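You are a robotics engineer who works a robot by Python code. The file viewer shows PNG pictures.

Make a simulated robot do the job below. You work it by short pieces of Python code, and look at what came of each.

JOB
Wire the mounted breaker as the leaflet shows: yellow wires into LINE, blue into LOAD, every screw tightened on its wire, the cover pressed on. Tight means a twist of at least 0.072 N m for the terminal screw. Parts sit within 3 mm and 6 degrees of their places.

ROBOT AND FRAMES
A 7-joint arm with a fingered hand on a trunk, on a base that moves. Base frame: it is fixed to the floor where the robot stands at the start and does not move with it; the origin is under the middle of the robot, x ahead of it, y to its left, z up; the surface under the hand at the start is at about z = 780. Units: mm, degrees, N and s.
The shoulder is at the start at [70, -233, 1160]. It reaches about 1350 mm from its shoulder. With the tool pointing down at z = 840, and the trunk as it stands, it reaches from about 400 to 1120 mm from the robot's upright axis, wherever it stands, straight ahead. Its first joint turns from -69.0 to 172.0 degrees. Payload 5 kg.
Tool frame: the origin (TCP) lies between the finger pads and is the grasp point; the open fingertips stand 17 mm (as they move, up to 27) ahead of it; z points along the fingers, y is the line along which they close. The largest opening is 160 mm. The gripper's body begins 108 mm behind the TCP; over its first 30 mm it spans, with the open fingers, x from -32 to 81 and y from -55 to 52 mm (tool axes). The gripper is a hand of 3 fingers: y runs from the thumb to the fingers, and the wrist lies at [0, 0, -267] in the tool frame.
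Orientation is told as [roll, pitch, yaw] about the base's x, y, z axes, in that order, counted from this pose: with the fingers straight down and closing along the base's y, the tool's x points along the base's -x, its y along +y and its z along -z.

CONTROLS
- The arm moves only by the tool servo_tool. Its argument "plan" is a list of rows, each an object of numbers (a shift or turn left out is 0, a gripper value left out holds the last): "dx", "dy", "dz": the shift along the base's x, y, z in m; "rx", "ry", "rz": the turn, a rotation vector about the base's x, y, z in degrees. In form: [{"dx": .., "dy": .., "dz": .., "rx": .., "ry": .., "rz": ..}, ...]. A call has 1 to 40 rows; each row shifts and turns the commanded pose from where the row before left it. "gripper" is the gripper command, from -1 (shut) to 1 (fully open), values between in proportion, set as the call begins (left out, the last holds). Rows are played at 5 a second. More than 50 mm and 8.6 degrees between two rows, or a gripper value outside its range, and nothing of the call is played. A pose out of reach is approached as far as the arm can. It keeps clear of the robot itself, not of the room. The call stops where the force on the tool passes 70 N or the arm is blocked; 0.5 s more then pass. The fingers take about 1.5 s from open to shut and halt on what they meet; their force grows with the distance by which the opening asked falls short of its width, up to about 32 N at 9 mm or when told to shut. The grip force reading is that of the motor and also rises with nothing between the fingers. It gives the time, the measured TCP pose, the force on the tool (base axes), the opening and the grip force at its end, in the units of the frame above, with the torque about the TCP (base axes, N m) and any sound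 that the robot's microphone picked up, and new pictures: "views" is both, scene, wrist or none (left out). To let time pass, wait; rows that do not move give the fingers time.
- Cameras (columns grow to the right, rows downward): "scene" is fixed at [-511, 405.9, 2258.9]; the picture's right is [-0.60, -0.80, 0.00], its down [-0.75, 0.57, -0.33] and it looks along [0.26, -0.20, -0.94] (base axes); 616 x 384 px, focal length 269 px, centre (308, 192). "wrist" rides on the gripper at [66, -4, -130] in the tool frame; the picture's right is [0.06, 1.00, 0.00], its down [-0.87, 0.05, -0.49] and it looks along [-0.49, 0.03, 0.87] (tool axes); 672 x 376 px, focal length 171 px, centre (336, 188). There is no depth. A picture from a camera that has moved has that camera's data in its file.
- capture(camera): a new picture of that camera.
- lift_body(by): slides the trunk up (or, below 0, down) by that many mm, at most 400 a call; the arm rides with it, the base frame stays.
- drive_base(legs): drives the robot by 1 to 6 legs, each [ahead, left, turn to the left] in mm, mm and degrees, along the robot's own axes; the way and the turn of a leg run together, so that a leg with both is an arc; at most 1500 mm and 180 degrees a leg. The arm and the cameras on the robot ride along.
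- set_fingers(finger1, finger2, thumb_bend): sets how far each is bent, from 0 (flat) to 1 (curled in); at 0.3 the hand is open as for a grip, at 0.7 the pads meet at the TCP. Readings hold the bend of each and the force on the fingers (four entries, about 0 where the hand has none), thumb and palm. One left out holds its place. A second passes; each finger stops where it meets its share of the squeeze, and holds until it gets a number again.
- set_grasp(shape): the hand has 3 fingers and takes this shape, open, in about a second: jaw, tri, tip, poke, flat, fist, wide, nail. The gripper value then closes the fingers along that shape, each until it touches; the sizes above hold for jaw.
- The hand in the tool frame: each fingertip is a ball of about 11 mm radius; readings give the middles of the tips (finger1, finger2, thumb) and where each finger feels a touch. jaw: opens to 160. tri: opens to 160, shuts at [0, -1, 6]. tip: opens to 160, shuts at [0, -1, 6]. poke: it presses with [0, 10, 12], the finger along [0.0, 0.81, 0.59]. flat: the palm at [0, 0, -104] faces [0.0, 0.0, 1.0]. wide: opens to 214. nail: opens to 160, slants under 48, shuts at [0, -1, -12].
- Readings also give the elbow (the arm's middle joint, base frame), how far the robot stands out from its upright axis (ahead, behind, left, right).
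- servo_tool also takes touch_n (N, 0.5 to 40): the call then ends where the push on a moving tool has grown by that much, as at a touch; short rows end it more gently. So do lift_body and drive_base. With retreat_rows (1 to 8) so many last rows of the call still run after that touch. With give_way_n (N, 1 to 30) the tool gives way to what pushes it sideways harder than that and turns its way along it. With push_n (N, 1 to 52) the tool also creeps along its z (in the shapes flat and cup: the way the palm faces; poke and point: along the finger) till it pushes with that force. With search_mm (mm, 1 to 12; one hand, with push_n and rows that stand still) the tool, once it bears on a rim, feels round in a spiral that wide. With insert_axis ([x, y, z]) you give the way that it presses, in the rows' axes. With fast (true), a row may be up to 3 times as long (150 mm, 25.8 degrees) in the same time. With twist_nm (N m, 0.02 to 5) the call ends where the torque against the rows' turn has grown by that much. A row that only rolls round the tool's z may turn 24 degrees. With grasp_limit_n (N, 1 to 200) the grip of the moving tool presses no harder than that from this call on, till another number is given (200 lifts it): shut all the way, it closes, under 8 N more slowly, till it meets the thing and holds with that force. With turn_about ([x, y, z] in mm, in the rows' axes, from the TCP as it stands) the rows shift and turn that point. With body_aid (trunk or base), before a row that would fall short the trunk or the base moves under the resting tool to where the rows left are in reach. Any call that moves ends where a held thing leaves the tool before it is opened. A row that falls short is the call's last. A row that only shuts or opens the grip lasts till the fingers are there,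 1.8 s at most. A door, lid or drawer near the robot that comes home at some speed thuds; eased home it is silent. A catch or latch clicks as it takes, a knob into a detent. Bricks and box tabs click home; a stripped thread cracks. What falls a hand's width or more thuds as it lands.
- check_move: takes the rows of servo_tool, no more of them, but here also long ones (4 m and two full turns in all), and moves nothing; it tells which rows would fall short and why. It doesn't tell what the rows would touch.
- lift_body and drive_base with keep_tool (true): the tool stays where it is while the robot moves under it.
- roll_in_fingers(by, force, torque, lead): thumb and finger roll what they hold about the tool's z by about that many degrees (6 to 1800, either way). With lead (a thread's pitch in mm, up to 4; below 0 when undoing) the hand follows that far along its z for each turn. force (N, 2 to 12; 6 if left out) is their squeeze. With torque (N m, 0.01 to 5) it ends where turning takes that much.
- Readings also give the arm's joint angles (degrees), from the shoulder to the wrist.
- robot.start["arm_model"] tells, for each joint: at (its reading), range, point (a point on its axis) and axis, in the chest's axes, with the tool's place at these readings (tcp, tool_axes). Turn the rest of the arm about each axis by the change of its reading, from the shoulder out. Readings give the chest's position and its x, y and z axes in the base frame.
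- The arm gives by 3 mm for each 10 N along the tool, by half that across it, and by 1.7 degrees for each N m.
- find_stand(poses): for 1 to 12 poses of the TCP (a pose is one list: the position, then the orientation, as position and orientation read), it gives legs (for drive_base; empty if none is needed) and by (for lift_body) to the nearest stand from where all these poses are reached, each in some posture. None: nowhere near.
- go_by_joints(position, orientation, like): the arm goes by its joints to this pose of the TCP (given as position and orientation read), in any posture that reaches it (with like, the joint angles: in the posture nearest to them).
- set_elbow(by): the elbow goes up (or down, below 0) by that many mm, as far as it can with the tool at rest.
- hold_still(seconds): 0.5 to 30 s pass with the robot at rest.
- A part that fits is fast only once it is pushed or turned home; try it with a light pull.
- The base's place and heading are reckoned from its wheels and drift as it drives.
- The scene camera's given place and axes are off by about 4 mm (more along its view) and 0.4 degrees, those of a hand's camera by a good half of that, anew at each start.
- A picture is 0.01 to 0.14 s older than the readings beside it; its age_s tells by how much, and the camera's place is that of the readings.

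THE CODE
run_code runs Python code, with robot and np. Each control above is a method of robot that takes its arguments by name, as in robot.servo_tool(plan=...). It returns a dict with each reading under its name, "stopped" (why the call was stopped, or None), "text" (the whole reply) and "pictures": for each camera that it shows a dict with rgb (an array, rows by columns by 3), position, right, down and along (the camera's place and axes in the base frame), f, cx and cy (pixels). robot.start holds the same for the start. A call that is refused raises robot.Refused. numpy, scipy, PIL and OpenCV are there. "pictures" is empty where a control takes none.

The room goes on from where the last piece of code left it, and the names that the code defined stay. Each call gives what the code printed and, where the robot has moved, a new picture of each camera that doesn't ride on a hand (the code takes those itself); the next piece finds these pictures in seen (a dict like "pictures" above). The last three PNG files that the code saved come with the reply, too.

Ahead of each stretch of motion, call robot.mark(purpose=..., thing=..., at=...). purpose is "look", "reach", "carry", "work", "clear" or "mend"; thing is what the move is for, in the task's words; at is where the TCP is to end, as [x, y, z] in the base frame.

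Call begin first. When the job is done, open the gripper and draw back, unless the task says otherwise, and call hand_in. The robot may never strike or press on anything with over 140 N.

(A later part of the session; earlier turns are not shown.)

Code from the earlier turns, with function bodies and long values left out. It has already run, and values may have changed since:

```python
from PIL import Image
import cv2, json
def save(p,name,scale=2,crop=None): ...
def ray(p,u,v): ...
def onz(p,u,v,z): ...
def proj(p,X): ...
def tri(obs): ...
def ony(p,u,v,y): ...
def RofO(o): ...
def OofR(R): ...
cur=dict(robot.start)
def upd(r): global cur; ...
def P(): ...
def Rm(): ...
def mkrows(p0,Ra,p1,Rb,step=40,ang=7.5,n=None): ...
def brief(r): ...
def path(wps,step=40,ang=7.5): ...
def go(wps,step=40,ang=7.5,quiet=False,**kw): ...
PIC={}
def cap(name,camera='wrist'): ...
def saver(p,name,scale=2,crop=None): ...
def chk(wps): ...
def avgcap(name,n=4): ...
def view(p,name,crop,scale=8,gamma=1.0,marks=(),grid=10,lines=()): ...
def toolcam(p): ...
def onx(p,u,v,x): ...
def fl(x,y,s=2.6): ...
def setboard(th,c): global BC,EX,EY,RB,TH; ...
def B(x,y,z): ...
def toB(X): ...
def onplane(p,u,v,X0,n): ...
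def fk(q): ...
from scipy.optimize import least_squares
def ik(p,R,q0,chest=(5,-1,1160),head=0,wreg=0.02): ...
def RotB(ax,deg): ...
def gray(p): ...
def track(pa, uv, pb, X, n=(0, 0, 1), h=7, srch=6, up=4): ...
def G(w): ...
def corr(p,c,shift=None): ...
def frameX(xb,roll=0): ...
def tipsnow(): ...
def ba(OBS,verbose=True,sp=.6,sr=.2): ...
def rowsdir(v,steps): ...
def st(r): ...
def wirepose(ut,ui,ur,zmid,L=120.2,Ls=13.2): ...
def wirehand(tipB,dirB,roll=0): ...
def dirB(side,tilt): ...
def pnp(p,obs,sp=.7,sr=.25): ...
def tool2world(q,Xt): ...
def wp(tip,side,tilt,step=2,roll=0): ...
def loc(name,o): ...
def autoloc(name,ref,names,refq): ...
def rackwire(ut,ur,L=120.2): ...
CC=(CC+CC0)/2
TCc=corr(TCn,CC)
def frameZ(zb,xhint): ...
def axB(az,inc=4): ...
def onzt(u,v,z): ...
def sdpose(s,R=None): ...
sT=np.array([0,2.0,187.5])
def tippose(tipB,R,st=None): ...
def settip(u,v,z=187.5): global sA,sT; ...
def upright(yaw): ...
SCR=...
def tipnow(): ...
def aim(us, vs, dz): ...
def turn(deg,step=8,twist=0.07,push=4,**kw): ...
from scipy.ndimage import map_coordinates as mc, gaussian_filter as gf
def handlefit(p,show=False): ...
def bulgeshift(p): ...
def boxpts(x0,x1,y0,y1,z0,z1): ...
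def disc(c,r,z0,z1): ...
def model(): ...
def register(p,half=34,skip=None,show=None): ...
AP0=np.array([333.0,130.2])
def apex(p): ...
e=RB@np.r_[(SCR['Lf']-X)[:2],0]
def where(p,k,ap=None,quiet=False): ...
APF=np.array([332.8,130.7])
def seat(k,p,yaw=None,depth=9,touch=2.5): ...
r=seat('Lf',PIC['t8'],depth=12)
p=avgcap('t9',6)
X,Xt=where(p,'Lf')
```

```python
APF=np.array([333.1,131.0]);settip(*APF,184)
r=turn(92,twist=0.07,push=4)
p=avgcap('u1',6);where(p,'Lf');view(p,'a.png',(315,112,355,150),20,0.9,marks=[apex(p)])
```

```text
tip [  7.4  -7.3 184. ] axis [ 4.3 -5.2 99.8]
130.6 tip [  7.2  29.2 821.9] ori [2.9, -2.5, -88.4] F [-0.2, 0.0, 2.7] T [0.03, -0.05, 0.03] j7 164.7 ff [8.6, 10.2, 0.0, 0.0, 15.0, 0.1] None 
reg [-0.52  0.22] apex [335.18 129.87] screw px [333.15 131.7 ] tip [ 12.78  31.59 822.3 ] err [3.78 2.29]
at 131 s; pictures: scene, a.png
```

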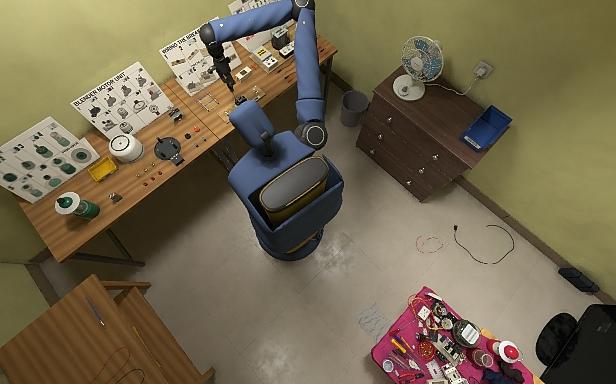

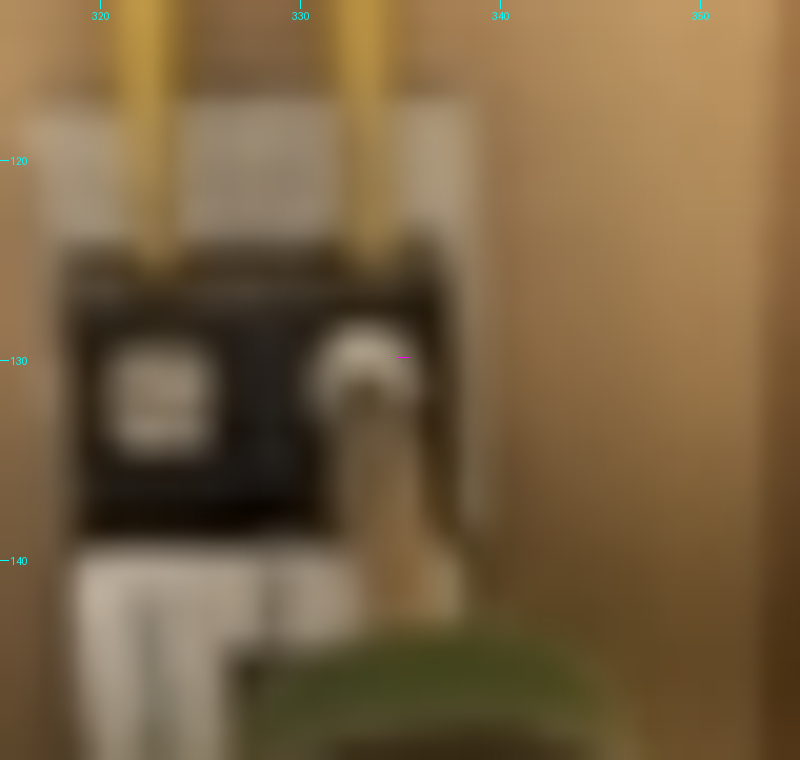

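```python
APF=np.array([333.1,131.2]);settip(*APF,184)
def back(deg=270,lift=6,step=18):
    n=int(round(deg/step));rows=[dict(dz=lift/2000),dict(dz=lift/2000),{}]+[dict(rz=deg/n) for i in range(n)]
    r=upd(robot.servo_tool(plan=rows,turn_about=[float(x) for x in Rm()@sT],fast=True))
    print(r['clock'],'tip',tipnow(),'ori',r['orientation'],'F',r['force'],'T',r['torque'],'j7',r['joint angles'][6],'ff',r['finger forces'],r['stopped']);return r
r=back()
p=avgcap('u2',6);where(p,'Lf',APF);print(apex(p));view(p,'a.png',(315,112,355,150),20,0.9,marks=[APF])
```

```text
tip [  7.1  -7.3 184. ] axis [ 4.1 -5.2 99.8]
134.7 tip [  6.5  30.2 827.1] ori [3.0, -2.6, -177.9] F [-0.5, -0.6, -0.1] T [0.0, -0.07, 0.01] j7 -105.6 ff [8.2, 9.3, 0.0, 0.0, 14.1, 0.0] None
reg [-0.13 -0.28] apex [333.1 131.2] screw px [332.62 129.9 ] tip [  7.13  28.57 826.94] err [-1.87 -0.73]
[332.3 129.3]
at 135 s; pictures: scene, a.png
```

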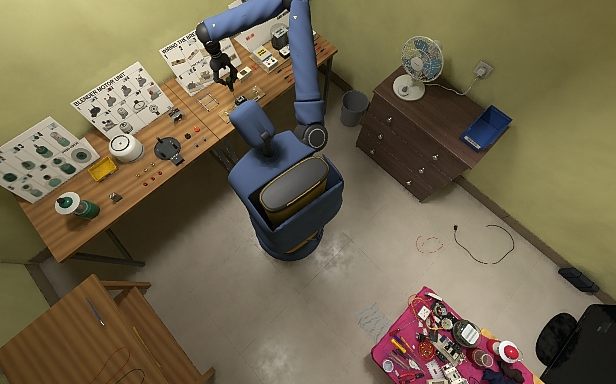

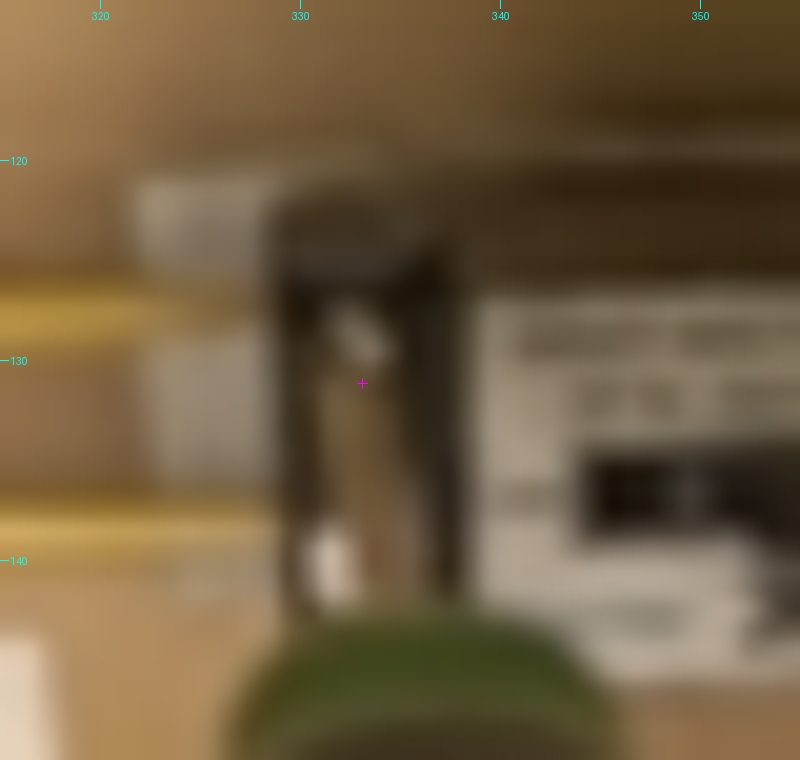

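```python
ANG=np.radians(np.arange(-75,76,7.5))
def edges(p,base,nrm):
    a=np.asarray(p['rgb'],float);out=[];wts=[]
    for b,n in zip(base,nrm):
        s=0.
        for it in range(3):
            t=np.linspace(-1.9,1.9,39)+s
            c=np.stack([mc(a[...,k],[b[1]+t*n[1]-.5,b[0]+t*n[0]-.5],order=1) for k in range(3)],1)
            fg,bg=c[:3].mean(0),c[-3:].mean(0);d=bg-fg;al=np.clip((c-fg)@d/(d@d+1e-6),-.1,1.1)
            s=float(np.clip(t[-1]-np.trapezoid(al,t),-3,3))
        out.append(s);wts.append(min(np.linalg.norm(d),80)/80)
    return np.array(out),np.array(wts)
NR=np.c_[np.sin(ANG),-np.cos(ANG)]
base0=np.array([336,152.])+NR*9.6
s0_,w0_=edges(PIC['t3'],base0,NR);base0=base0+NR*s0_[:,None]
tan=np.gradient(gf(base0,(1,0),mode='nearest'),axis=0);NR=np.c_[tan[:,1],-tan[:,0]];NR/=np.linalg.norm(NR,axis=1)[:,None]
s0_,w0_=edges(PIC['t3'],base0,NR);base0=base0+NR*s0_[:,None]
def bulgeshift(p):
    x=np.zeros(2)
    for it in range(2):
        s,w_=edges(p,base0+x,NR);x=x+least_squares(lambda x:(NR@x-s)*w_,[0,0],loss='cauchy',f_scale=.2).x
    return x,None
p=avgcap('u2',6)
with np.printoptions(precision=2):
    for n in('t3','t4','t5','t6','t7','t8','t9','u1','u2'): 
        q,d=register(PIC[n]);print(n,bulgeshift(PIC[n])[0]*1.7,'screw',proj(q,B(9,29.3,822))+d)
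view(p,'a.png',(315,112,355,160),20,0.9,marks=[APF]+list(base0))
```

```text
t3 [ 0. -0.] screw [376.45 124.08]
t4 [ 0.08 -0.73] screw [332.43 135.11]
t5 [0.26 0.1 ] screw [333.74 130.58]
t6 [0.39 0.38] screw [333.18 132.24]
t7 [-1.92  2.09] screw [332.65 132.67]
t8 [-0.36  0.18] screw [331.37 132.2 ]
t9 [-0.13  0.32] screw [333.19 130.86]
u1 [-0.93  0.6 ] screw [333.09 131.29]
u2 [-0.4  -0.98] screw [332.56 129.48]
at 135 s; pictures: a.png
```

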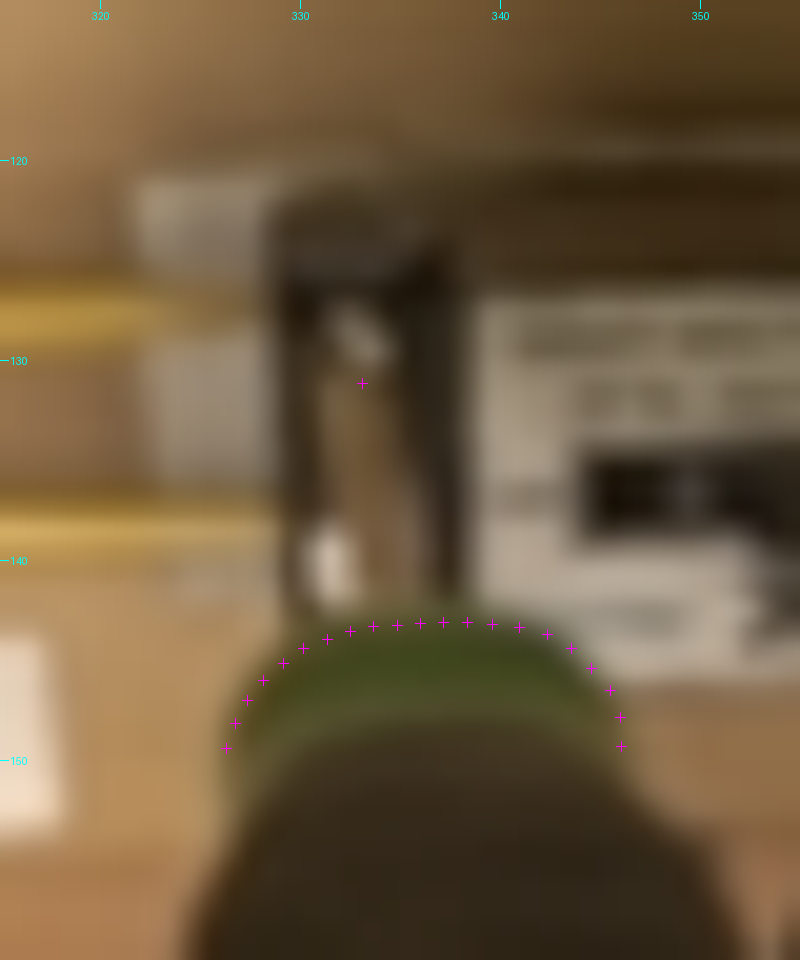

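```python
AP0=np.array([333.3,130.5])
def seat(k,p,ap=None,depth=10.5,touch=2.5):
    ap=apex(p) if ap is None else ap
    X,Xt=where(p,k,ap);e=RB@np.r_[(SCR[k]-X)[:2],0]
    rows=rowsdir(e,[1])+rowsdir([0,0,-1],[1.5]*int(depth/1.5))
    r=upd(robot.servo_tool(plan=rows,touch_n=touch));print(r['clock'],'tip',tipnow(),'F',r['force'],'T',r['torque'],r['stopped']);return r
r=seat('Lf',PIC['u2'],np.array([332.8,129.6]))
p=avgcap('u3',4);where(p,'Lf');view(p,'a.png',(315,112,355,150),14,0.9)
if tipnow()[2]<823.6:
    r=turn(135,twist=0.07,push=4)
    p=avgcap('u4',4);where(p,'Lf');view(p,'b.png',(315,112,355,150),14,0.9)
```

```text
reg [-0.11 -0.28] apex [332.8 129.6] screw px [332.63 129.91] tip [  9.89  29.05 826.78] err [ 0.89 -0.25]
136.5 tip [  7.2  29.7 823. ] F [0.1, -0.3, -1.2] T [0.0, -0.02, 0.01] stopped in row 7: the force on the tool changed by as much as was asked; the commanded pose now lies on the row's line, as far along as the tool got
reg [-0.06  0.14] apex [332.86 129.23] screw px [332.56 130.02] tip [  9.62  28.67 822.22] err [ 0.62 -0.63]
140.4 tip [  6.7  30.4 821.8] ori [3.1, -2.8, 46.6] F [0.2, 0.2, 3.8] T [0.01, -0.06, 0.01] j7 27.4 ff [8.5, 10.4, 0.1, 0.0, 15.2, 0.0] None 
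reg [0.12 0.07] apex [332.3  131.06] screw px [332.09 131.85] tip [  8.18  29.18 822.4 ] err [-0.82 -0.12]
at 140 s; pictures: scene, a.png, b.png
```

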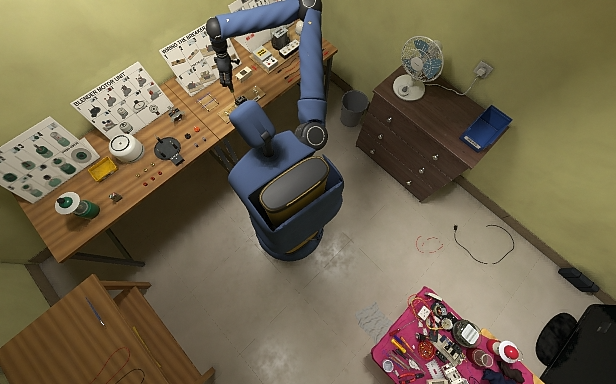

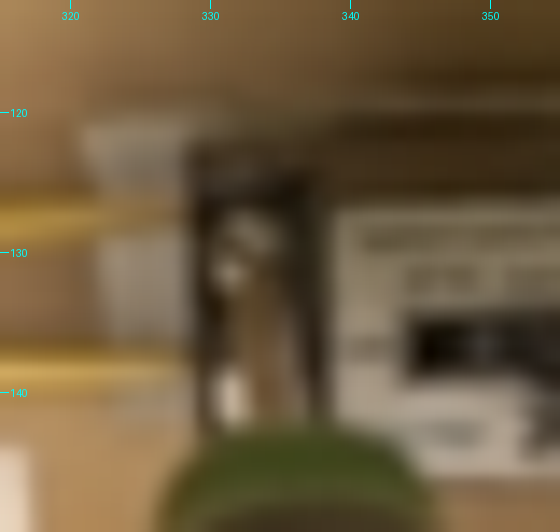

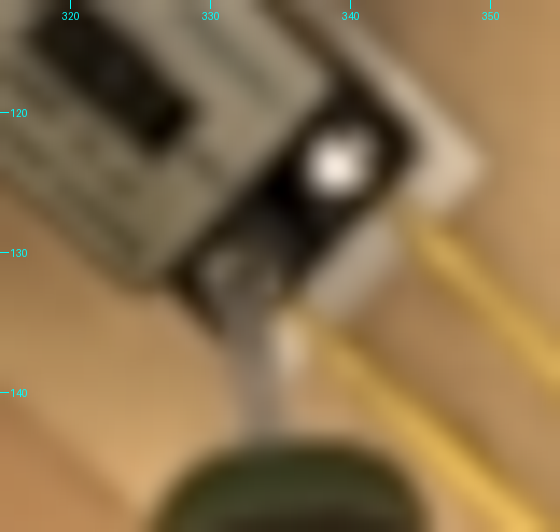

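```python
r=turn(135,twist=0.07,push=4)
p=avgcap('u5',4);where(p,'Lf');view(p,'b.png',(315,112,355,150),14,0.9)
print(r['text'][-400:])
```

```text
144.2 tip [  5.9  31.8 821.6] ori [2.9, -2.5, -88.2] F [0.5, 0.1, 4.8] T [-0.01, -0.09, 0.0] j7 164.7 ff [8.3, 11.5, 0.1, 0.0, 15.0, 0.0] None 
reg [0.18 0.11] apex [331.22 132.33] screw px [334.26 132.91] tip [  3.72  29.6  821.49] err [-5.28  0.3 ]
oint angles: [119.8, 32.9, -104.1, 111.7, -85.0, 20.2, 164.7]
elbow: [420.4, -291.7, 1391.2]
joints allow a turn about the tool's z of: [0.0, -340.0]
trunk travel left (down, up): [-545.0, 395.0]
robot x, y, heading: [-73.9, 217.2, -0.3]
stands out: [776.0, 280.0, 280.0, 598.0]
chest position: [-72.3, 210.6, 1153.9]
chest axes: [[1.0, -0.001, -0.0042], [0.001, 1.0, 0.0031], [0.0042, -0.0032, 1.0]]
at 144 s; pictures: scene, b.png
```

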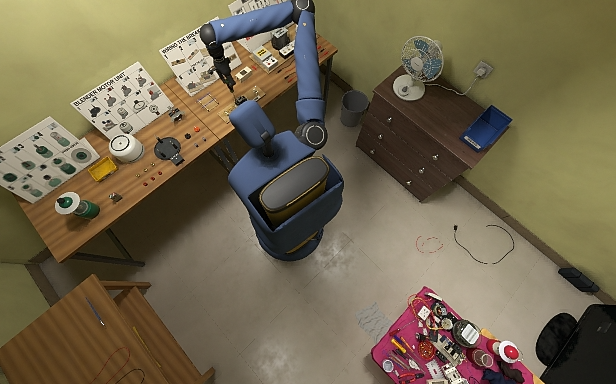

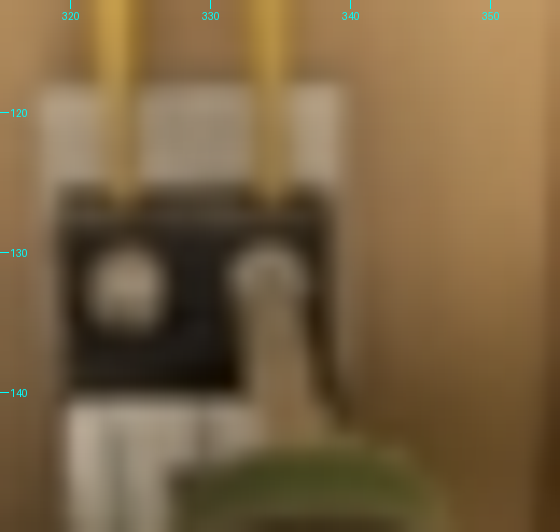

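```python
def bulgeshift(p):
    a=np.asarray(p['rgb'],float);ch=(a[...,1]-a[...,0])/(a[...,1]+a[...,0]+10)
    def sc(x):
        b=base0+x;i=b-NR*1.0;o=b+NR*1.0
        return np.sum(np.clip(mc(ch,[i[:,1]-.5,i[:,0]-.5],order=1)-mc(ch,[o[:,1]-.5,o[:,0]-.5],order=1),0,.15))
    g=np.arange(-2,2.1,.25);x=np.array(max([(sc([i,j]),i,j) for i in g for j in g])[1:])
    s,w_=edges(p,base0+x,NR);x=x+least_squares(lambda x:np.r_[(NR@x-s)*w_,x*.3],[0,0],loss='cauchy',f_scale=.25).x
    return x,None
with np.printoptions(precision=2):
    for n in('t3','t4','t5','t8','u2','t9','u1','u3','u4','u5'): 
        q,d=register(PIC[n]);print(n,apex(PIC[n]),'screw',proj(q,B(9,29.3,822))+d)
def back(deg=270,lift=6,step=18,shift=(0,0,0)):
    n=int(round(deg/step));s=np.array(shift,float)/1000/n
    rows=[dict(dz=lift/2000),dict(dz=lift/2000),{}]+[dict(rz=deg/n,dx=float(s[0]),dy=float(s[1]),dz=float(s[2])) for i in range(n)]
    r=upd(robot.servo_tool(plan=rows,turn_about=[float(x) for x in Rm()@sT],fast=True))
    print(r['clock'],'tip',tipnow(),'ori',r['orientation'],'F',r['force'],'T',r['torque'],'j',r['joint angles'],'ff',r['finger forces'],r['stopped']);return r
APF=np.array([333.1,130.3]);settip(*APF,184)
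X,_=where(PIC['u5'],'Lf',APF)
r=back(shift=RB@np.r_[(SCR['Lf']-X)[:2],0])
p=avgcap('u6',6);where(p,'Lf');view(p,'a.png',(318,118,350,150),24,0.8,marks=[apex(p)])
```

```text
t3 [333.31 130.53] screw [376.45 124.08]
t4 [333.5  129.93] screw [332.38 135.15]
t5 [333.59 130.65] screw [333.74 130.58]
t8 [332.94 130.7 ] screw [331.37 132.2 ]
u2 [332.91 129.6 ] screw [332.57 129.48]
t9 [333.27 130.83] screw [333.18 130.87]
u1 [332.68 131.07] screw [333.09 131.29]
u3 [332.88 129.28] screw [332.5  129.59]
u4 [332.26 131.14] screw [332.03 131.39]
u5 [333.33 132.23] screw [334.15 132.52]
tip [  8.6  -7.3 184. ] axis [ 5.  -5.2 99.7]
reg [0.15 0.16] apex [333.1 130.3] screw px [334.23 132.97] tip [  7.26  33.08 821.49] err [-1.74  3.78]
148.9 tip [  7.1  30.  825.9] ori [3.0, -2.4, -178.2] F [0.1, -0.1, -0.1] T [0.03, -0.02, -0.03] j [135.3, 24.5, -128.2, 109.3, -65.3, 34.4, -104.8] ff [8.0, 9.3, 0.1, 0.1, 14.2, 0.0] None
reg [ 0.19 -0.58] apex [332.52 129.07] screw px [333.29 128.5 ] tip [  8.14  30.71 825.54] err [-0.86  1.41]
at 149 s; pictures: scene, a.png
```

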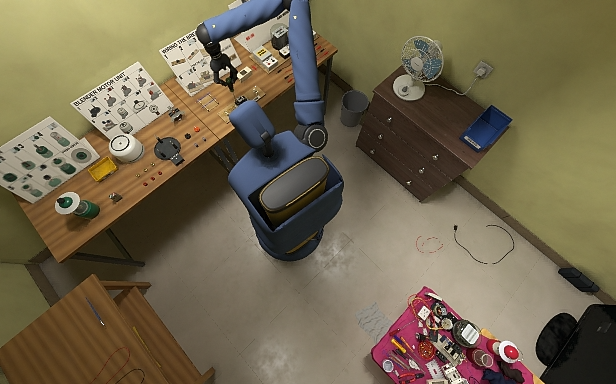

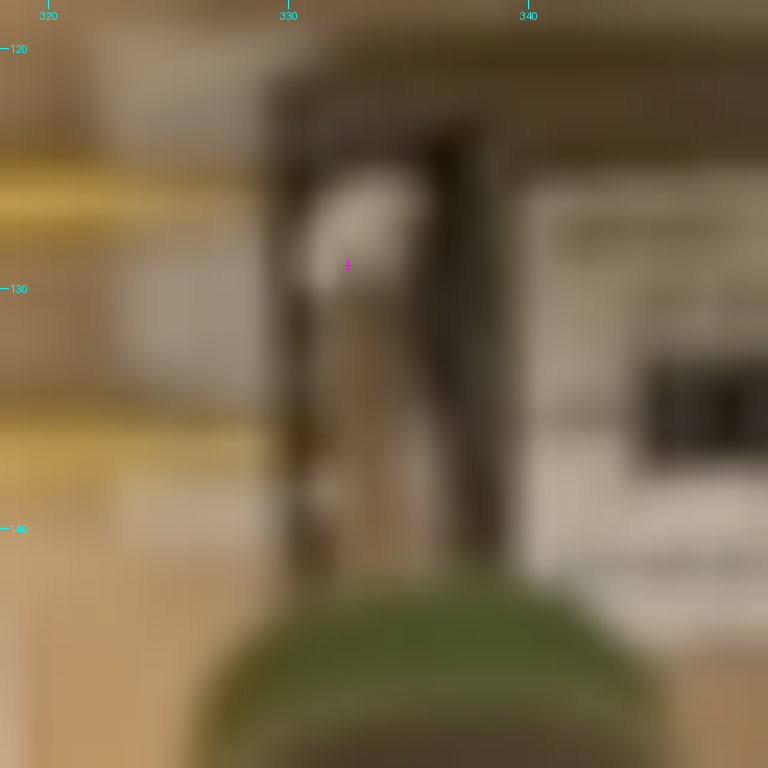

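```python
AP0=np.array([333.45,130.7])
APF=apex(PIC['u6']);settip(*APF,184)
r=seat('Lf',PIC['u6'])
if tipnow()[2]<823.4:
    r=turn(270,step=8.5,twist=0.07,push=4)
p=avgcap('u7',4);where(p,'Lf');view(p,'a.png',(318,118,350,150),20,0.8,marks=[apex(p)])
```

```text
tip [ 10.3  -8.2 184. ] axis [ 5.9 -5.7 99.7]
reg [ 0.19 -0.58] apex [332.67 129.27] screw px [333.29 128.5 ] tip [  7.79  30.47 825.57] err [-1.21  1.17]
150.7 tip [ 10.6  29.2 822.3] F [-0.1, 0.5, 0.4] T [0.01, 0.01, 0.01] stopped in row 6: the force on the tool changed by as much as was asked; the commanded pose now lies on the row's line, as far along as the tool got
157.6 tip [  9.1  30.9 821. ] ori [2.9, -2.4, -88.5] F [0.6, -0.4, 4.3] T [-0.04, -0.04, 0.04] j7 163.9 ff [9.1, 10.5, 0.0, 0.1, 15.5, 0.1] None 
reg [0.47 0.41] apex [331.01 129.2 ] screw px [332.3  129.79] tip [  6.84  29.17 819.91] err [-2.16 -0.13]
at 158 s; pictures: scene, a.png
```

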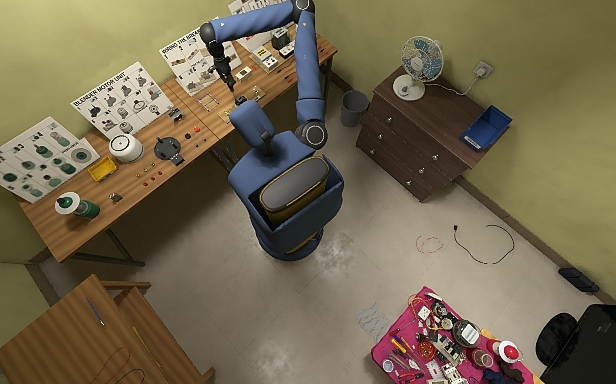

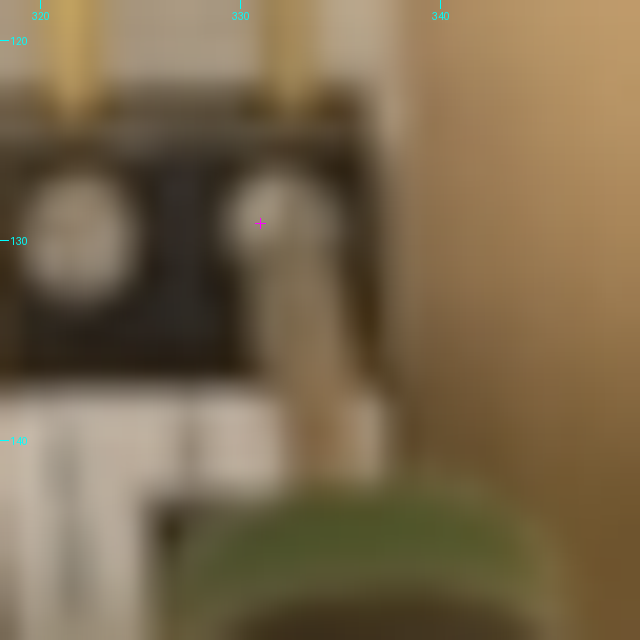

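```python
def hole(p):
    a=np.asarray(p['rgb'],float);g=a[163:180,331:352,1];V,U=np.mgrid[163:180,331:352]+.5
    gr=(a[163:180,331:352,1]-a[163:180,331:352,0])
    inner=g[4:13,4:17];thr=inner.min()+0.35*(np.median(g[11:15,5:16])-inner.min());w_=np.clip(thr-g,0,None)*(gr>1)*(V>167)
    return np.array([(w_*U).sum(),(w_*V).sum()])/w_.sum()
print([(n,hole(PIC[n])) for n in('t3','t9','u2','u6','u7')])
def cyc_back(k,name):
    global APF
    X,_=where(PIC['last'],k,APF,quiet=True)
    r=back(shift=RB@np.r_[(SCR[k]-X)[:2],0])
    p=avgcap(name,6);where(p,k);APF=apex(p);settip(*APF,184);print('hole',hole(p));view(p,'a.png',(318,118,350,150),20,0.8,marks=[APF]);return p
def cyc_turn(k,p,zmax,deg=270,twist=0.06):
    r=seat(k,p)
    if tipnow()[2]<zmax:
        r=turn(deg,step=8.5,twist=twist,push=4)
    else: print('NOT SEATED')
    p=avgcap('last',4);where(p,k);view(p,'b.png',(318,118,350,150),20,0.8,marks=[apex(p)]);return r
PIC['last']=PIC['u7']
p=cyc_back('Lf','u8')
```

```text
[('t3', array([341.1, 171.4])), ('t9', array([340.8, 171.4])), ('u2', array([340.9, 171.4])), ('u6', array([340.8, 171.3])), ('u7', array([341.9, 171.3]))]
161.7 tip [  7.2  31.5 826.8] ori [2.8, -2.4, -178.1] F [0.8, -0.4, -0.1] T [0.03, 0.01, 0.0] j [135.4, 24.6, -128.3, 109.6, -65.2, 34.2, -104.8] ff [8.7, 8.7, 0.0, 0.0, 14.4, 0.1] None
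reg [ 0.02 -0.3 ] apex [331.29 127.75] screw px [332.53 127.94] tip [  9.44  31.49 825.27] err [0.44 2.19]
tip [ 12.7 -10.8 184. ] axis [ 7.3 -7.1 99.5]
hole [341.9 171.5]
at 162 s; pictures: scene, a.png
```

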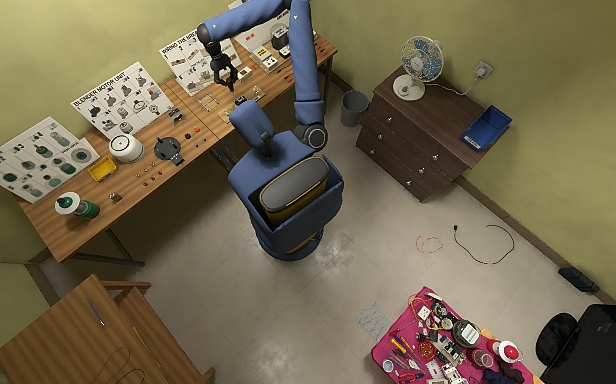

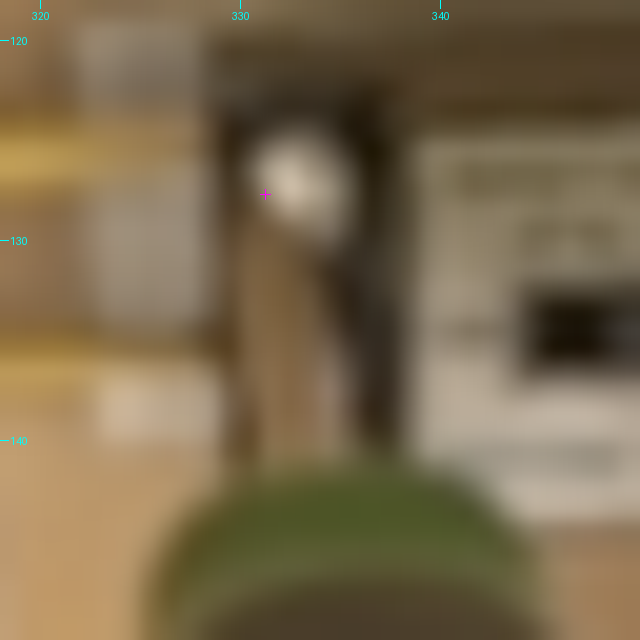

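```python
sD=np.array([7.0,-6.8,184.])
def turn2(deg,k,step=8.5,twist=0.06,push=4):
    global sT
    e=Rm()@(sT-sD);e[2]=0
    n=int(np.ceil(abs(deg)/step));m=min(n,4)
    rows=[dict(rz=-deg/n,dx=float(e[0]/m/1000) if i<m else 0.,dy=float(e[1]/m/1000) if i<m else 0.) for i in range(n)]
    r=upd(robot.servo_tool(plan=rows,turn_about=[float(x) for x in Rm()@sD],twist_nm=twist,push_n=push));sT=sD.copy()
    print(r['clock'],'tip',tipnow(),'ori',r['orientation'],'F',r['force'],'T',r['torque'],'j7',r['joint angles'][6],'ff',r['finger forces'],r['stopped'],[l for l in r['text'].split('\n') if 'sound' in l or 'heard' in l]);return r
def cyc_turn(k,p,zmax,deg=270,twist=0.06):
    global APF
    r=seat(k,p)
    if tipnow()[2]<zmax:
        r=turn2(deg,k,twist=twist);APF=proj(TCc,sD)
    else: print('NOT SEATED')
    p=avgcap('last',4);where(p,k);view(p,'b.png',(318,118,350,150),20,0.8,marks=[apex(p)]);return r
r=cyc_turn('Lf',PIC['u8'],822.8)
```

```text
reg [ 0.02 -0.3 ] apex [331.29 127.75] screw px [332.53 127.94] tip [  9.44  31.49 825.27] err [0.44 2.19]
163.5 tip [ 10.8  29.8 820.4] F [-0.4, -0.2, -0.9] T [-0.06, 0.03, 0.01] stopped in row 6: the force on the tool changed by as much as was asked; the commanded pose now lies on the row's line, as far along as the tool got
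170.3 tip [ 10.4  30.  820.3] ori [3.0, -2.3, -88.4] F [-0.4, 0.3, 4.5] T [-0.06, -0.07, 0.01] j7 164.2 ff [9.0, 10.9, 0.0, 0.1, 15.2, 0.0] None []
reg [ 0.39 -0.15] apex [330.98 130.97] screw px [332.33 131.75] tip [  6.74  29.69 820.77] err [-2.26  0.39]
at 170 s; pictures: scene, b.png
```

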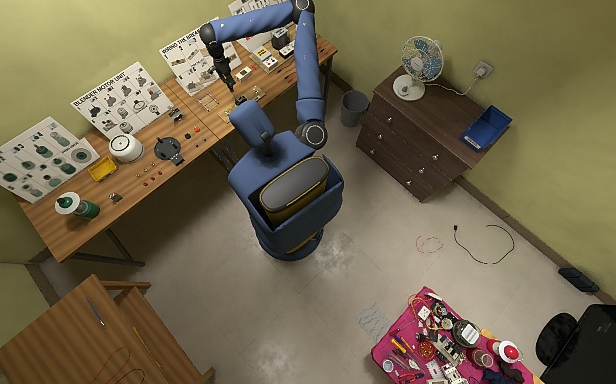

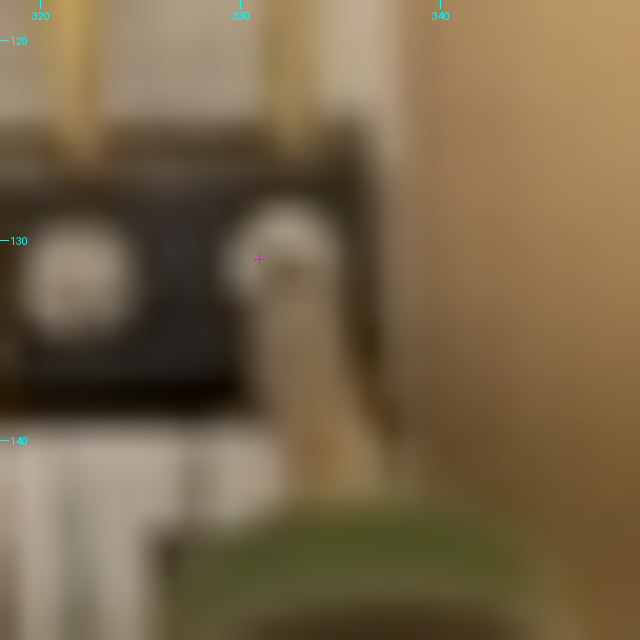

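```python
p=cyc_back('Lf','u9')
X,_=where(p,'Lf',quiet=True)
if np.linalg.norm((X-SCR['Lf'])[:2])<4: r=cyc_turn('Lf',p,822.3)
```

```text
174.5 tip [  7.6  31.3 826.5] ori [2.7, -2.7, -178.4] F [0.4, 0.0, -0.8] T [-0.01, 0.0, -0.03] j [135.1, 24.3, -128.4, 108.6, -65.2, 34.7, -105.1] ff [8.6, 7.6, 0.0, 0.1, 13.5, 0.0] None
reg [0.84 0.07] apex [331.11 126.5 ] screw px [333.64 130.51] tip [ 16.13  33.47 825.5 ] err [7.13 4.17]
tip [ 14.8 -11.2 184. ] axis [ 8.4 -7.3 99.4]
hole [342.2 171.5]
at 174 s; pictures: scene, a.png
```

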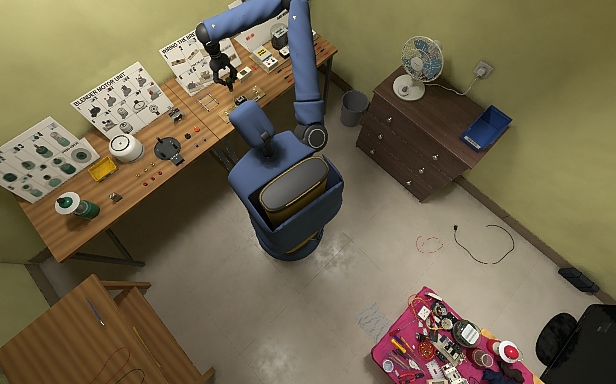

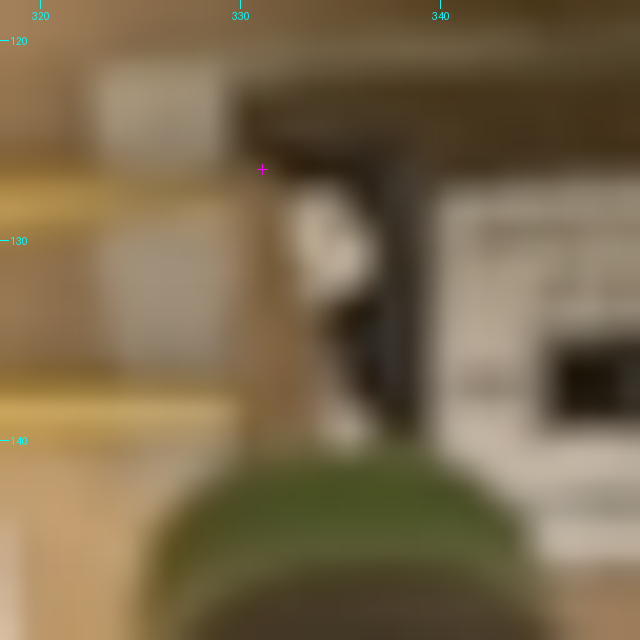

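```python
print(cur['fingertips'],cur['touch'],cur['finger forces'],cur['grip_width'],cur['gripper_force'],cur['bend'])
ims=[]
for n in('t3','u6','u9'):
    view(PIC[n],'x.png',(300,115,385,220),7,0.55);ims.append(np.array(Image.open('x.png')))
Image.fromarray(np.hstack(ims)).save('a.png')
```

```text
[[14.4, 21.7, 5.2], [-15.2, 22.0, 4.9], [0.0, -21.3, 3.5]] [[9.5, 15.8, 6.5], [-10.4, 15.8, 7.1], [0.6, -13.1, 5.1]] [8.6, 7.6, 0.0, 0.1, 13.5, 0.0] 26.2 18.2 [0.65, 0.65, 0.64]
at 174 s; pictures: x.png, a.png
```

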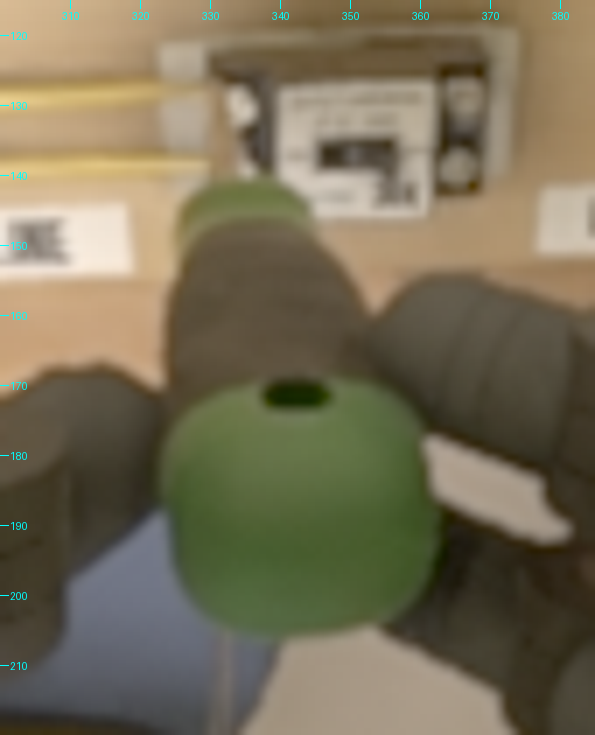

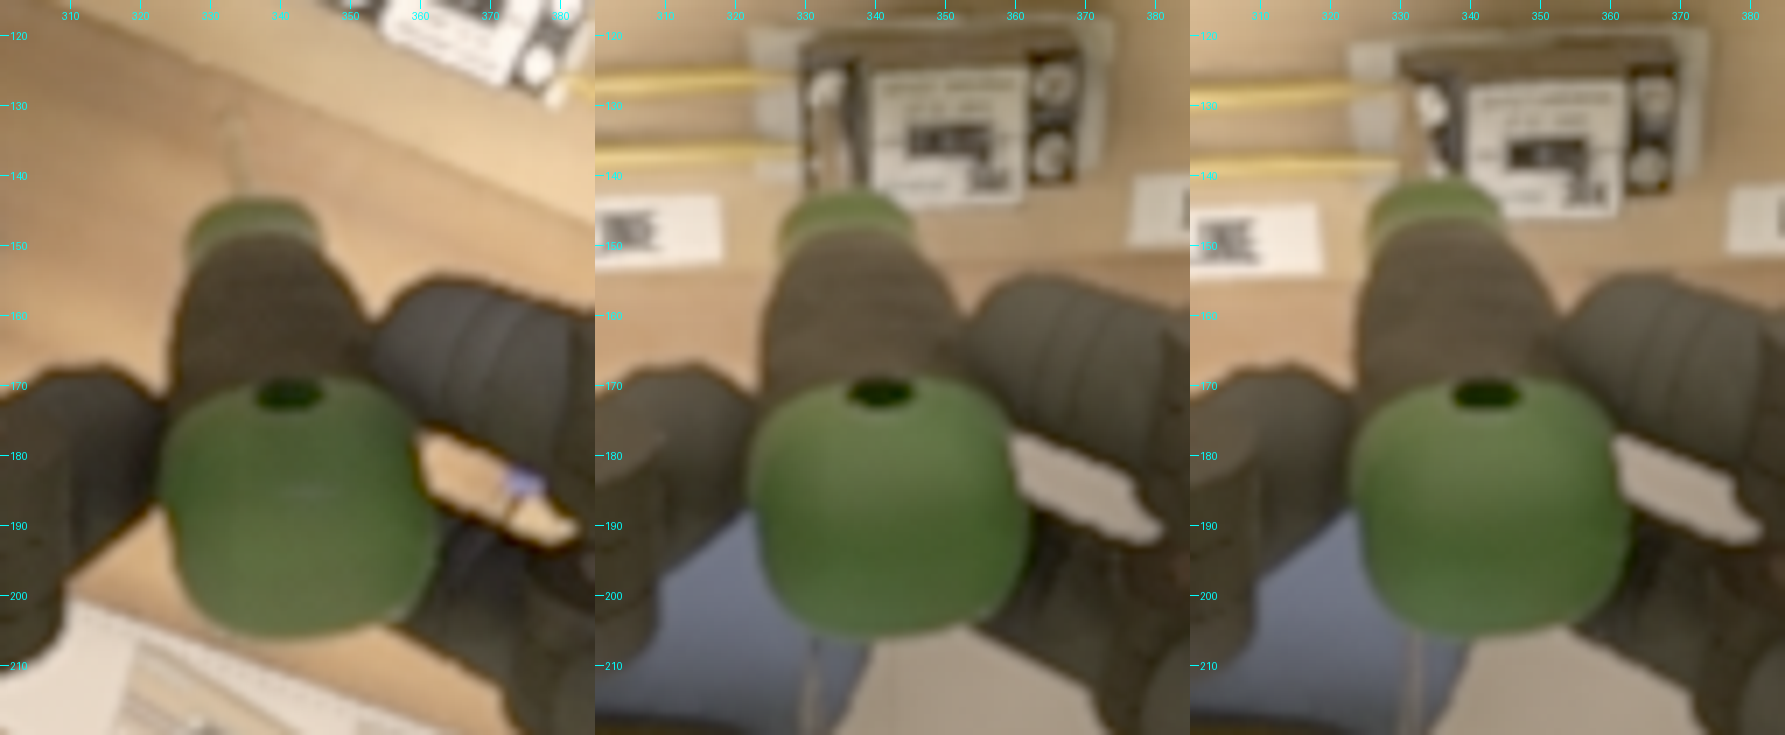

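```python
r=seat('Lf',PIC['u9'],np.array([330.9,126.6]))
p=avgcap('v1',4);where(p,'Lf');view(p,'a.png',(318,118,350,150),20,0.8,marks=[apex(p)])
```

```text
reg [0.84 0.07] apex [330.9 126.6] screw px [333.64 130.51] tip [ 15.98  33.86 825.49] err [6.98 4.56]
176.4 tip [  8.6  30.6 821.2] F [0.6, -0.5, -0.9] T [-0.06, -0.01, -0.02] stopped in row 6: the force on the tool changed by as much as was asked; the commanded pose now lies on the row's line, as far along as the tool got
reg [0.45 0.27] apex [331.9  125.93] screw px [331.02 126.85] tip [  9.64  27.64 821.17] err [ 0.64 -1.66]
at 176 s; pictures: scene, a.png
```

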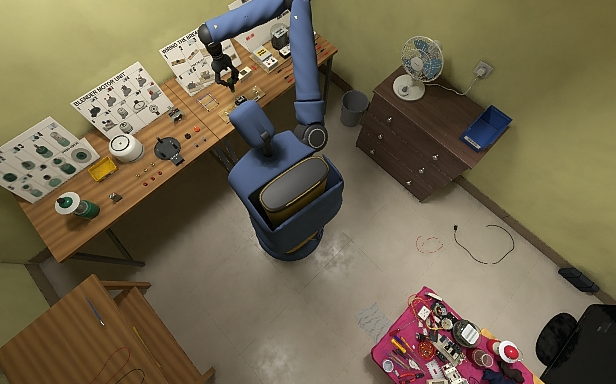

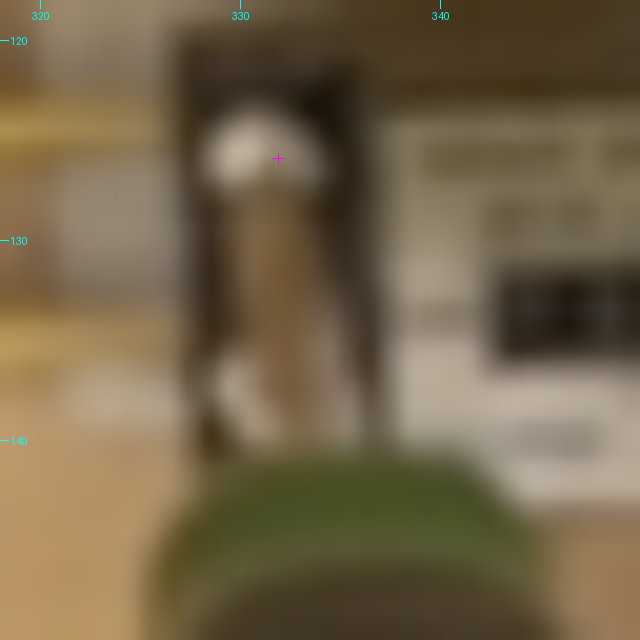

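```python
def settle(limit=5):
    global sT
    e=Rm()@(sT-sD);e[2]=0
    r=upd(robot.servo_tool(plan=rowsdir(e,[.25]*4)+[{}],grasp_limit_n=limit,push_n=1.5,gripper=G(20)));st(r);print(r['torque'],r['gripper_force'])
    r=upd(robot.servo_tool(plan=[{},{}],grasp_limit_n=18,gripper=G(20)));st(r);print(r['torque'],r['gripper_force'])
    sT=sD.copy()
settle()
p=avgcap('v2',4);where(p,'Lf');print(hole(p));view(p,'a.png',(300,115,385,220),8,0.6,marks=[apex(p)])
```

```text
177.6 [  10.1   32.6 1005.3] [2.9, -2.8, -178.1] F [-0.1, 0.3, 2.7] ff [3.6, 4.0, 0.0, 0.1, 3.2, 0.0] tips [[15.0, 22.5, 6.1], [-15.2, 22.0, 4.9], [0.2, -23.0, 5.1]] touch [[9.7, 17.9, 6.7], [-11.1, 15.5, 7.8], [0.4, -13.0, 6.5]] None
[-0.1, 0.09, 0.02] 5.0
178.5 [   9.9   32.5 1005.3] [2.9, -2.8, -178.1] F [-0.38, -0.46, 1.84] ff [8.2, 9.5, 0.0, 0.0, 13.8, 0.1] tips [[14.9, 21.6, 6.1], [-15.5, 20.4, 5.1], [-0.1, -22.0, 5.1]] touch [[9.8, 15.7, 7.3], [-11.0, 15.8, 7.0], [1.1, -13.2, 6.4]] None
[-0.11, 0.03, 0.0] 16.6
reg [ 0.19 -0.91] apex [333.56 130.27] screw px [333.42 131.57] tip [ 10.68  28.95 822.93] err [ 1.68 -0.35]
[341.3 170.1]
at 178 s; pictures: scene, a.png
```

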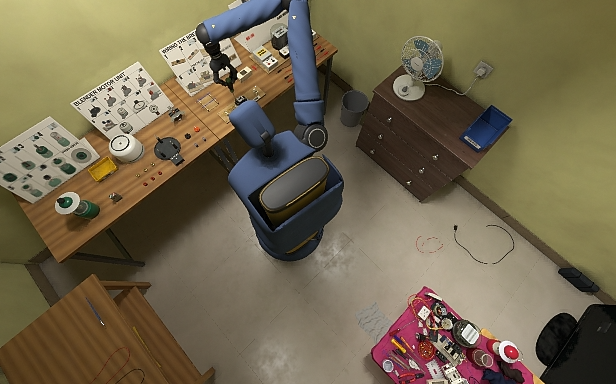

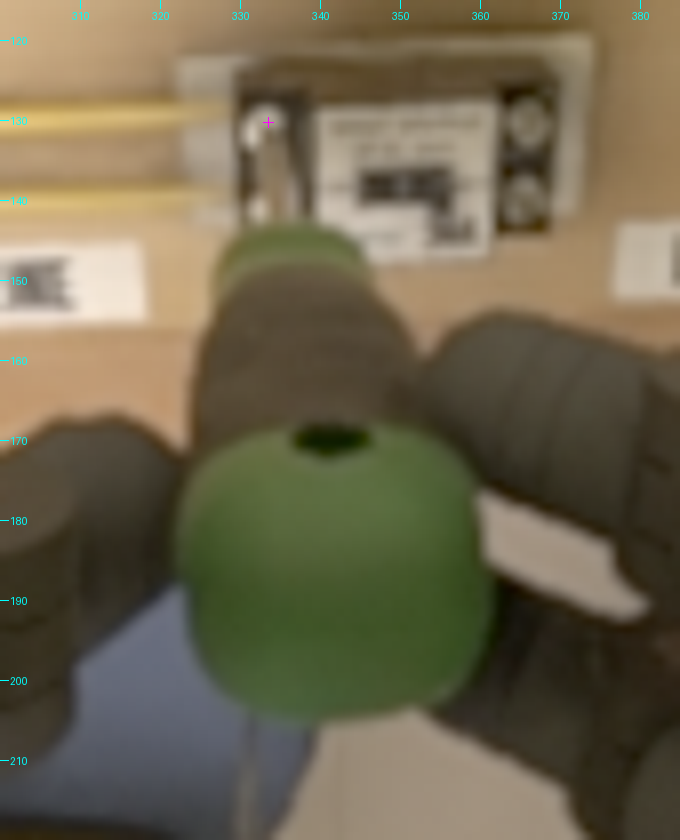

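```python
LZ=185.7;sD[2]=LZ;sT=sD.copy()
r=turn2(270,'Lf');APF=proj(TCc,sD)
p=avgcap('last',4);where(p,'Lf');print(hole(p));view(p,'b.png',(318,118,350,150),20,0.8,marks=[apex(p)])
```

```text
183.5 tip [  8.4  31.6 819.9] ori [3.1, -2.6, 4.4] F [0.6, 0.6, -1.2] T [0.05, -0.01, 0.04] j7 70.6 ff [8.5, 8.7, 0.1, 0.1, 13.7, 0.0] stopped in row 22: the torque grew by the amount asked; the commanded pose is now the measured one []
reg [ 0.25 -0.92] apex [332.95 130.18] screw px [332.89 131.45] tip [  8.05  29.54 820.17] err [-0.95  0.24]
[342.1 169.9]
at 183 s; pictures: scene, b.png
```

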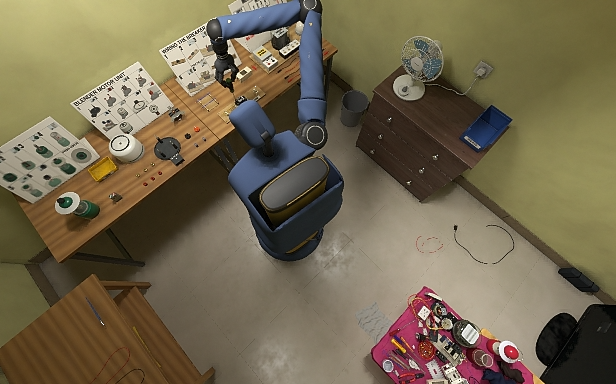

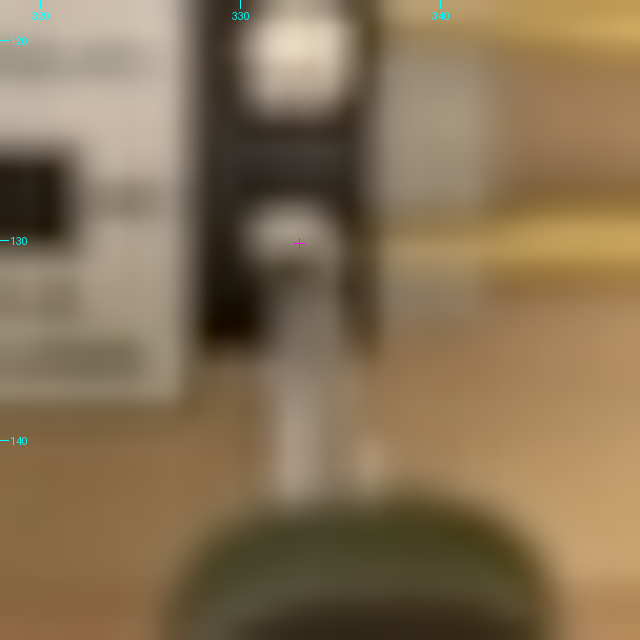

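```python
def tz(r):
    F=np.array(r.get('mean force',r['force']))-[0,0,-0.8];arm=Rm()@sT/1000
    return r['torque'][2]-(arm[0]*F[1]-arm[1]*F[0])
def nudge(deg,step=2.5,push=6,twist=0.06,pre=0):
    n=int(np.ceil(abs(deg)/step));rows=[{}]*pre+[dict(rz=-deg/n) for i in range(n)]
    r=upd(robot.servo_tool(plan=rows,turn_about=[float(x) for x in Rm()@sD],twist_nm=twist,push_n=push))
    print(r['clock'],'yaw',r['orientation'][2],'z',round(tipnow()[2],1),'F',r['force'],'T',r['torque'],r['stopped'],[l for l in r['text'].split('\n') if 'sound' in l or 'heard' in l or 'micro' in l]);return r
r=nudge(5,pre=2)
for i in range(3):
    if r['torque'][2]>0.10 or r['stopped']: break
    r=nudge(5)
```

```text
184.9 yaw 1.6 z 819.7 F [1.1, 0.1, 1.1] T [0.08, -0.01, 0.05] stopped in row 4: the torque grew by the amount asked; the commanded pose is now the measured one []
at 185 s; pictures: scene
```

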